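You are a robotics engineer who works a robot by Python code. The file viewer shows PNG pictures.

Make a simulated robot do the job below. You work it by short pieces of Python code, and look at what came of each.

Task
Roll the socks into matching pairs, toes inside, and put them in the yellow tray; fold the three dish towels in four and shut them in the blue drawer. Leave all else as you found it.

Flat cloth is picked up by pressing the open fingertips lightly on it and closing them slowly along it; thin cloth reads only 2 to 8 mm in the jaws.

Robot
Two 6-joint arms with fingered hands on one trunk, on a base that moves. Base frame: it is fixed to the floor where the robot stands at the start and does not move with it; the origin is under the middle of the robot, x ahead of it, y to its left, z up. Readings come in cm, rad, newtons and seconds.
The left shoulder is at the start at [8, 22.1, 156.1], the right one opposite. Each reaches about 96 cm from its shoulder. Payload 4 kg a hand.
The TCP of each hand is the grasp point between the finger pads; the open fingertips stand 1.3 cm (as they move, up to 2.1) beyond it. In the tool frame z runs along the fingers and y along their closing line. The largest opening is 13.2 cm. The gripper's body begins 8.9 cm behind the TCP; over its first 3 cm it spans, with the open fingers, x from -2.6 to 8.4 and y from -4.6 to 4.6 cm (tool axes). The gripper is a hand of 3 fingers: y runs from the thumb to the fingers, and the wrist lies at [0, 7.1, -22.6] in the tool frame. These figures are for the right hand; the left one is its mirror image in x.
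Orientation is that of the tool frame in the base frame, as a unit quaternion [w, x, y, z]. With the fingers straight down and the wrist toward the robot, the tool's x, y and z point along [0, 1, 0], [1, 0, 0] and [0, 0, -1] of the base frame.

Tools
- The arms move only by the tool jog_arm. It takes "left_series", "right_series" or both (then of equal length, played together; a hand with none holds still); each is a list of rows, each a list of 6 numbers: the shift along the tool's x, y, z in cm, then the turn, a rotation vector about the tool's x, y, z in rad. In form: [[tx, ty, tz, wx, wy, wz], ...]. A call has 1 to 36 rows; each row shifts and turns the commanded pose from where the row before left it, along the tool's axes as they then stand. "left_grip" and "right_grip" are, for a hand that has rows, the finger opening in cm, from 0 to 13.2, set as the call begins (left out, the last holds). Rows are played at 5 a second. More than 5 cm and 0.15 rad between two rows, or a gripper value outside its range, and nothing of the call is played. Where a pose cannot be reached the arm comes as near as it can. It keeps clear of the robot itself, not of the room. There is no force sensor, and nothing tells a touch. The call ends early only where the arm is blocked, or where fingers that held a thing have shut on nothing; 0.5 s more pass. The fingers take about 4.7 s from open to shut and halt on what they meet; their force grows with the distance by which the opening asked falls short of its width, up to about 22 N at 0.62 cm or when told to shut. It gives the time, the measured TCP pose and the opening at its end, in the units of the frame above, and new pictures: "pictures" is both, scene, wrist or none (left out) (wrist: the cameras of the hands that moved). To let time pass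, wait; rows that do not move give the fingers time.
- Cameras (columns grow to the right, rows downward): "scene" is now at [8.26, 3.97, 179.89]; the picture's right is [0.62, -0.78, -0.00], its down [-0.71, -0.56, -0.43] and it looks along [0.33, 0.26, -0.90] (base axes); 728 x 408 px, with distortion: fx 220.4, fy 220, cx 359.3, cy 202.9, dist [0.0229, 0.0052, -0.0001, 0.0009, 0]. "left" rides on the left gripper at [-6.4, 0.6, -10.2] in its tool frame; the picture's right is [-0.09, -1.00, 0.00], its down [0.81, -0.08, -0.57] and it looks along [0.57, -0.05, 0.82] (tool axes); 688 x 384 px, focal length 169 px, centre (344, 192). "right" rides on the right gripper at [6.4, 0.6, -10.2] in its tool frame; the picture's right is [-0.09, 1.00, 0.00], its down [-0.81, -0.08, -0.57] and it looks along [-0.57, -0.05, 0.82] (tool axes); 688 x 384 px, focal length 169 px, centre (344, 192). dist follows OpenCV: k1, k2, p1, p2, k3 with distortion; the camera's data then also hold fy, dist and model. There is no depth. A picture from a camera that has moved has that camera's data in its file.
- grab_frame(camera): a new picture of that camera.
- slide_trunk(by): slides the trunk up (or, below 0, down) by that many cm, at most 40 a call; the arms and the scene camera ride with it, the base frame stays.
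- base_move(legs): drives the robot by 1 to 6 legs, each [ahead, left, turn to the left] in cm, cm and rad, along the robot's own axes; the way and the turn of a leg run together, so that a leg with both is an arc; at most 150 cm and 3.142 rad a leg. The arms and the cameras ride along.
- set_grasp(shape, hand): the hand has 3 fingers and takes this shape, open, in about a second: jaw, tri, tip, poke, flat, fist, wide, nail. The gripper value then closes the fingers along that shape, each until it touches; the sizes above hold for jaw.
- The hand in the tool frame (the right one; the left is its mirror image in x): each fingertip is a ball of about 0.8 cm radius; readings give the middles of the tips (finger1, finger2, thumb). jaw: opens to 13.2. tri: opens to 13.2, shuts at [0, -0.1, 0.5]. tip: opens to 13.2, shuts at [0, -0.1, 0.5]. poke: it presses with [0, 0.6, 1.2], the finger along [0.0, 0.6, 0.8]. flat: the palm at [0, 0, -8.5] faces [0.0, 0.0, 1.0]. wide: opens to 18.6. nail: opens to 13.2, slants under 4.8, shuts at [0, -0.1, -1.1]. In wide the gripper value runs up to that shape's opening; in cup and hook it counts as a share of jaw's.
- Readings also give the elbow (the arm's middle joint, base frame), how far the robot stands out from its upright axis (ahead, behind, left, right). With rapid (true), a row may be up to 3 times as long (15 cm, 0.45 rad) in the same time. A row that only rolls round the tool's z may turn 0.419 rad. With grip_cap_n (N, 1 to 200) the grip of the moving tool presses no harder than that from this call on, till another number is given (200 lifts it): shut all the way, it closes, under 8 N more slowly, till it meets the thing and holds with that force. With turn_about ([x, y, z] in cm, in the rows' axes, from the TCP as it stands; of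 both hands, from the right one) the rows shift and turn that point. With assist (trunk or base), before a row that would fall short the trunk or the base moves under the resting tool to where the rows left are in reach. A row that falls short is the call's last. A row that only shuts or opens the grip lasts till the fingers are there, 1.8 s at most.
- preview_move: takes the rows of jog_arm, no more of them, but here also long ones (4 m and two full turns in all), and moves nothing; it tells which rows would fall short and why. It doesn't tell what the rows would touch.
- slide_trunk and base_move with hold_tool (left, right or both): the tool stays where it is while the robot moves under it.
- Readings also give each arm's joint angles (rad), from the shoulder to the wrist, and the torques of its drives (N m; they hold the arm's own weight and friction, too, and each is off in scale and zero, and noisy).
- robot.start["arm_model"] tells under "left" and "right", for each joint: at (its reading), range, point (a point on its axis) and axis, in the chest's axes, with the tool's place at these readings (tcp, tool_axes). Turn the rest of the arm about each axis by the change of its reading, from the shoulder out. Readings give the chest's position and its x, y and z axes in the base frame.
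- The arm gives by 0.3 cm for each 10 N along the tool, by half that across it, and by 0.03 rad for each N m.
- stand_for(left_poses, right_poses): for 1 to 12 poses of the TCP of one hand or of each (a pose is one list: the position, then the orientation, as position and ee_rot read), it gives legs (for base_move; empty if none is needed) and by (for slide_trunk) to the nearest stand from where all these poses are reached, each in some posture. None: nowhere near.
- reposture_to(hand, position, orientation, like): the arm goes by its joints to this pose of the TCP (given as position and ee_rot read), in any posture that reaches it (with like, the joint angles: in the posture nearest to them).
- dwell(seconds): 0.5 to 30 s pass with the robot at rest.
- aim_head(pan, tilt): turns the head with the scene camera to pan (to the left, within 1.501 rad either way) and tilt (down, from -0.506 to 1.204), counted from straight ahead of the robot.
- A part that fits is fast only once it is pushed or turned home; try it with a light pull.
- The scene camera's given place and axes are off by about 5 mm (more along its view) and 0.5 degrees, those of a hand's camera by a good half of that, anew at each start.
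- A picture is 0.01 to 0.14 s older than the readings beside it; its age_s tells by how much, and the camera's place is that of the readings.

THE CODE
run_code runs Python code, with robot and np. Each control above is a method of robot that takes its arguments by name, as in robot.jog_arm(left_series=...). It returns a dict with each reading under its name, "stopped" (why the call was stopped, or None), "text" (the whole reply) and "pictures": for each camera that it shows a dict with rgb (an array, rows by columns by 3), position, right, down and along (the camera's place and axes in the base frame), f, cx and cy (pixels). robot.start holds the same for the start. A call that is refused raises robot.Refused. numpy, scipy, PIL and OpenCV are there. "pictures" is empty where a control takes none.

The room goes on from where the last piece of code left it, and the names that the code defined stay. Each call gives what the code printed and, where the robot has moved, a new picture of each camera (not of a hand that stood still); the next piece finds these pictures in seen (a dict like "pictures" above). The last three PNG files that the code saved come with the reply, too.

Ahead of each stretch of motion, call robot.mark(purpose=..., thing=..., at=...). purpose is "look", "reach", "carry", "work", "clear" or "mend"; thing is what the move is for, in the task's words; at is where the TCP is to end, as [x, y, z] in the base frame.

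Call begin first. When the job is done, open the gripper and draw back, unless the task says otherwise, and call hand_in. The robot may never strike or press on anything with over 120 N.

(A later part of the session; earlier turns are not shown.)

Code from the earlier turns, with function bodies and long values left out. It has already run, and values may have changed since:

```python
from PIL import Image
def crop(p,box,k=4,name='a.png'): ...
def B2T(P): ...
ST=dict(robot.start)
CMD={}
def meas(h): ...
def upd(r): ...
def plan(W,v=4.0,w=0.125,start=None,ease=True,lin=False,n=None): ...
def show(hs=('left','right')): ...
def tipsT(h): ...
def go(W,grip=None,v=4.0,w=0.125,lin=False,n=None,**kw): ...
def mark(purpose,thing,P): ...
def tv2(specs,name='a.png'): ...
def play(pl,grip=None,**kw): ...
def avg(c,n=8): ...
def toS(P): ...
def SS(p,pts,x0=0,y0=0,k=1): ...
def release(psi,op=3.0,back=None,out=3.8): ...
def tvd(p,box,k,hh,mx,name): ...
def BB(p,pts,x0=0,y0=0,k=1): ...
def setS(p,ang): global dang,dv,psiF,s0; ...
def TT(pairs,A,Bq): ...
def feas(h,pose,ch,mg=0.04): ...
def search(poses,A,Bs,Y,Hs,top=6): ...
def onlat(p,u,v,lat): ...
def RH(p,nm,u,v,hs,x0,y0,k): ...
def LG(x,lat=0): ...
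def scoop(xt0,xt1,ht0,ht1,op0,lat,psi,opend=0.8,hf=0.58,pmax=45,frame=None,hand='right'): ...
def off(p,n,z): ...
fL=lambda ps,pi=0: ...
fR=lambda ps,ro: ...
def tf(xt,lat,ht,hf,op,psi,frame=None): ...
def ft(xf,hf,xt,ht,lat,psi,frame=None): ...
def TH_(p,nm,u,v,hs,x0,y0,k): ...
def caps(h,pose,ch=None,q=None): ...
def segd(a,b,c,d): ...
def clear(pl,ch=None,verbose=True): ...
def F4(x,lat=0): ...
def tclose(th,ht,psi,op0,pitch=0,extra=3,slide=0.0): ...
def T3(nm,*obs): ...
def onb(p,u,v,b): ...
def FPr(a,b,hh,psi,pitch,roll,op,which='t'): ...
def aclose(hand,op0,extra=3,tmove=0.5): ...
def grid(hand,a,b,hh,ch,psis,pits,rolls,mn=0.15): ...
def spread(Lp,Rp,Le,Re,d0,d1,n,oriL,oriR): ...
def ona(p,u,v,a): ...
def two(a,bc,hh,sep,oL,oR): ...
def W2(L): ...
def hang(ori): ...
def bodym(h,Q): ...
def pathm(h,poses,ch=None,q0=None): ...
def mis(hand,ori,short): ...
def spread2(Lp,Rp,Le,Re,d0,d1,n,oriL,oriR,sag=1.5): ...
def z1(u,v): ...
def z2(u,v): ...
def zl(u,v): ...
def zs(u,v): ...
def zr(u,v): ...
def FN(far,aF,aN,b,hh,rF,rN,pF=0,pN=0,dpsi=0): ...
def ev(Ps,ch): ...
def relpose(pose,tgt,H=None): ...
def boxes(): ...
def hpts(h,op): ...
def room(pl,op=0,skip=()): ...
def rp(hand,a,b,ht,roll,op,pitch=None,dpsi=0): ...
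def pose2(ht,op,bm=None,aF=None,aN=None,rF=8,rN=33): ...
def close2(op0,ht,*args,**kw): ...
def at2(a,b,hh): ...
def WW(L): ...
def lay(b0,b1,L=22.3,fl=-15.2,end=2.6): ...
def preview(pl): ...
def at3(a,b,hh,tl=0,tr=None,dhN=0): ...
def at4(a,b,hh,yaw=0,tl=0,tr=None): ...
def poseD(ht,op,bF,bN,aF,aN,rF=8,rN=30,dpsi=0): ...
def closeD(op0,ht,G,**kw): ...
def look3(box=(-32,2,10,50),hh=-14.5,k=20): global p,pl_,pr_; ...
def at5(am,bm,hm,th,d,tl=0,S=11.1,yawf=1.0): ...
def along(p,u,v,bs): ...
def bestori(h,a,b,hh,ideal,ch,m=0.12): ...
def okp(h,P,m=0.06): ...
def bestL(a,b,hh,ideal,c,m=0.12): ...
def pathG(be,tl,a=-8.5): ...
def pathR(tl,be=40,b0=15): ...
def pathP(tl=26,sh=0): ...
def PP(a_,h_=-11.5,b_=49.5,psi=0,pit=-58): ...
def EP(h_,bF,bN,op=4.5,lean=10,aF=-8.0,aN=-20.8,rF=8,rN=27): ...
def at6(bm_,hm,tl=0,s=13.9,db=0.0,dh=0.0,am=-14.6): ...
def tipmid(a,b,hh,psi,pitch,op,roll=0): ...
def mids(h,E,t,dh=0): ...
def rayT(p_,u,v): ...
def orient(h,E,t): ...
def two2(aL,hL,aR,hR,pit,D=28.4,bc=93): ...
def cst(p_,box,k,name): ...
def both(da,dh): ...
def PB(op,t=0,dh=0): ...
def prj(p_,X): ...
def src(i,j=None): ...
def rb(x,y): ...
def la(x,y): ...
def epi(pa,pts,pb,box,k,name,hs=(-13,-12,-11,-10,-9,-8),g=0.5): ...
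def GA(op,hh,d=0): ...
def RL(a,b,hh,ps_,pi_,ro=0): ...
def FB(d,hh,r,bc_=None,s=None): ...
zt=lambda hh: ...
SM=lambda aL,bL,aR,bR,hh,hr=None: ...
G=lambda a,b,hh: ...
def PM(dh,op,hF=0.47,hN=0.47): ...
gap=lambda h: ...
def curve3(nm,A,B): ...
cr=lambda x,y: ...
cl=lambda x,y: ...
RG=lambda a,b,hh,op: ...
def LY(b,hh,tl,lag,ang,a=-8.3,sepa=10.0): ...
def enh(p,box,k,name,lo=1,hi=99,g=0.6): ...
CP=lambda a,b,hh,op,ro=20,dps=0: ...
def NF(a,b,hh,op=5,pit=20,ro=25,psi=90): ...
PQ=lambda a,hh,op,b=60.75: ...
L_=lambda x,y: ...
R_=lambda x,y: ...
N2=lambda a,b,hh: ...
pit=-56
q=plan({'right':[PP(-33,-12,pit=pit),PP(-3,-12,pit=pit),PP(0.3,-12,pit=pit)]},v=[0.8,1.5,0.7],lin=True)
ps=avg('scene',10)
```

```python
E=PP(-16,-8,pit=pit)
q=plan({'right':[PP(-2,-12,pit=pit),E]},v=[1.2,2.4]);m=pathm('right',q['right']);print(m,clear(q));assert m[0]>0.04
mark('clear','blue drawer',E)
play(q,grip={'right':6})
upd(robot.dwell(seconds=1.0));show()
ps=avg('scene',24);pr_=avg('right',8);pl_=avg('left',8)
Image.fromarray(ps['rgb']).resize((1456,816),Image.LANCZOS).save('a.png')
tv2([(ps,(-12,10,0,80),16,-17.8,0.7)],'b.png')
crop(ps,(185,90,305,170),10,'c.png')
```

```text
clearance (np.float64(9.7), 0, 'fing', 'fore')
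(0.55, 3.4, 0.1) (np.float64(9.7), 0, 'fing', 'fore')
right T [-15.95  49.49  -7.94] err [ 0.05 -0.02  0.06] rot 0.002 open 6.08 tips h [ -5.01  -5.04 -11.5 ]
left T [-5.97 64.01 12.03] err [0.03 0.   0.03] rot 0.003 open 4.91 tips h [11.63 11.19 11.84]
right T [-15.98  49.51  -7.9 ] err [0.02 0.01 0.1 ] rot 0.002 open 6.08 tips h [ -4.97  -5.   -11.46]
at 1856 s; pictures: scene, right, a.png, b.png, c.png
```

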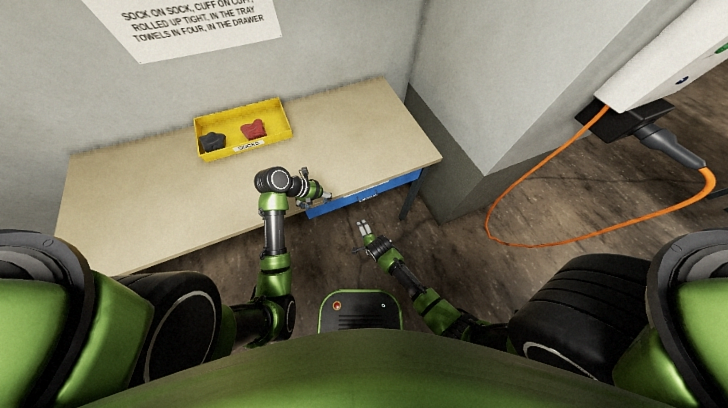

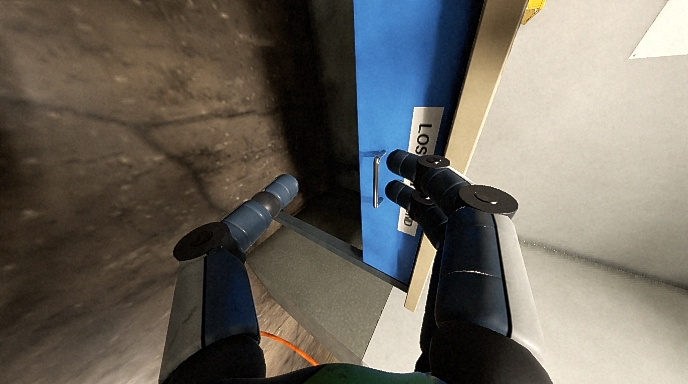

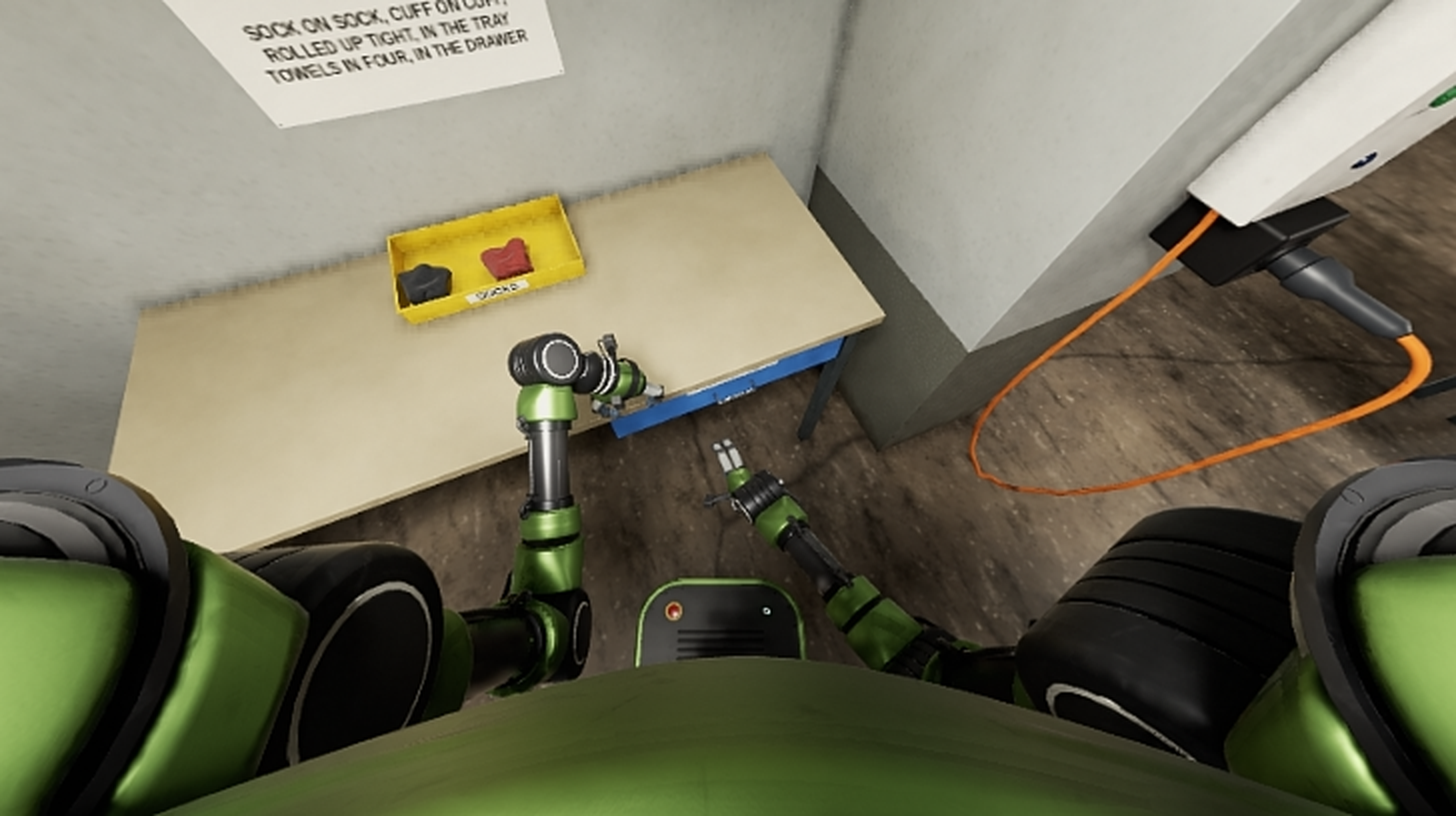

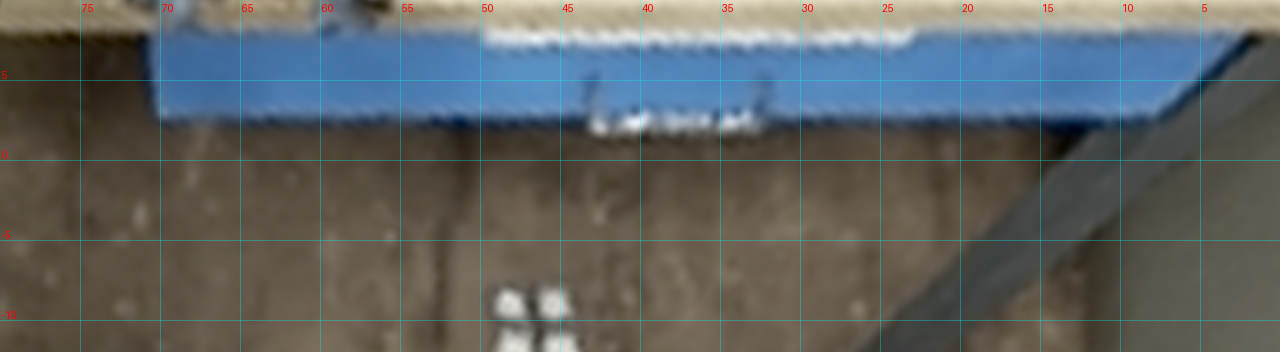

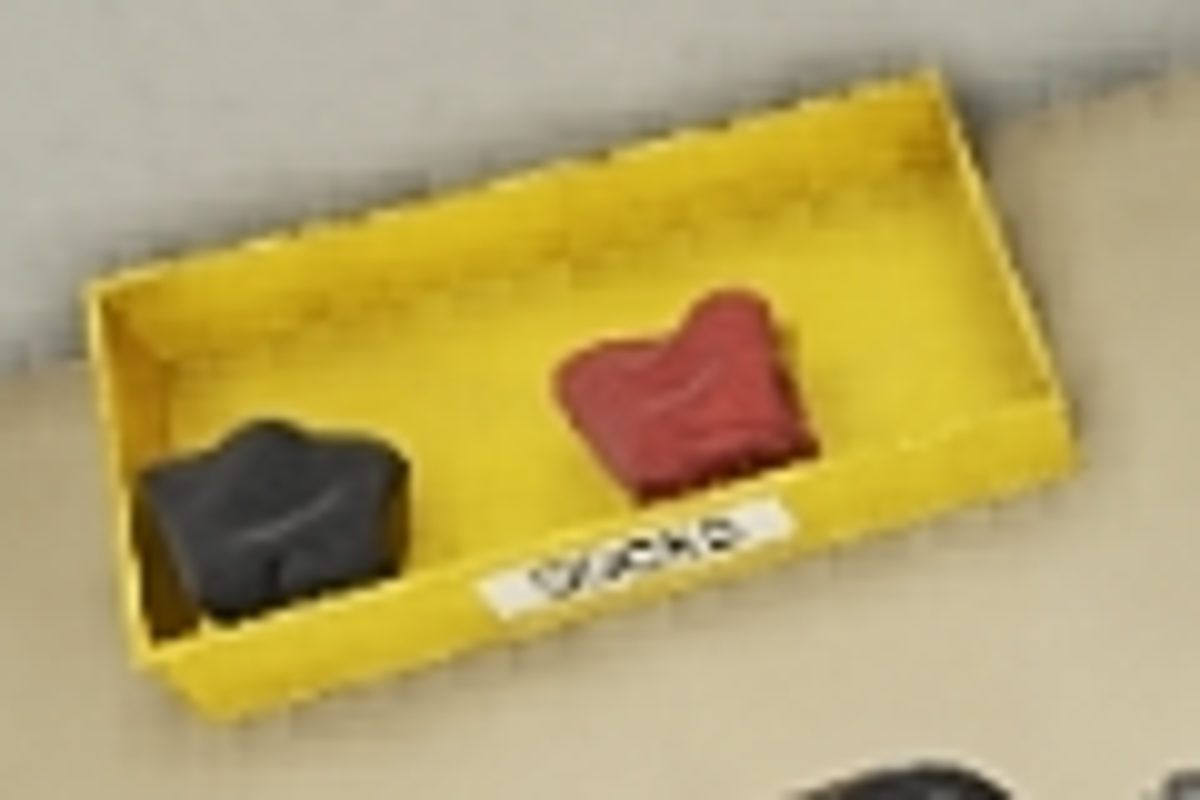

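Request:
hand_in()

```text
Handed in.
```

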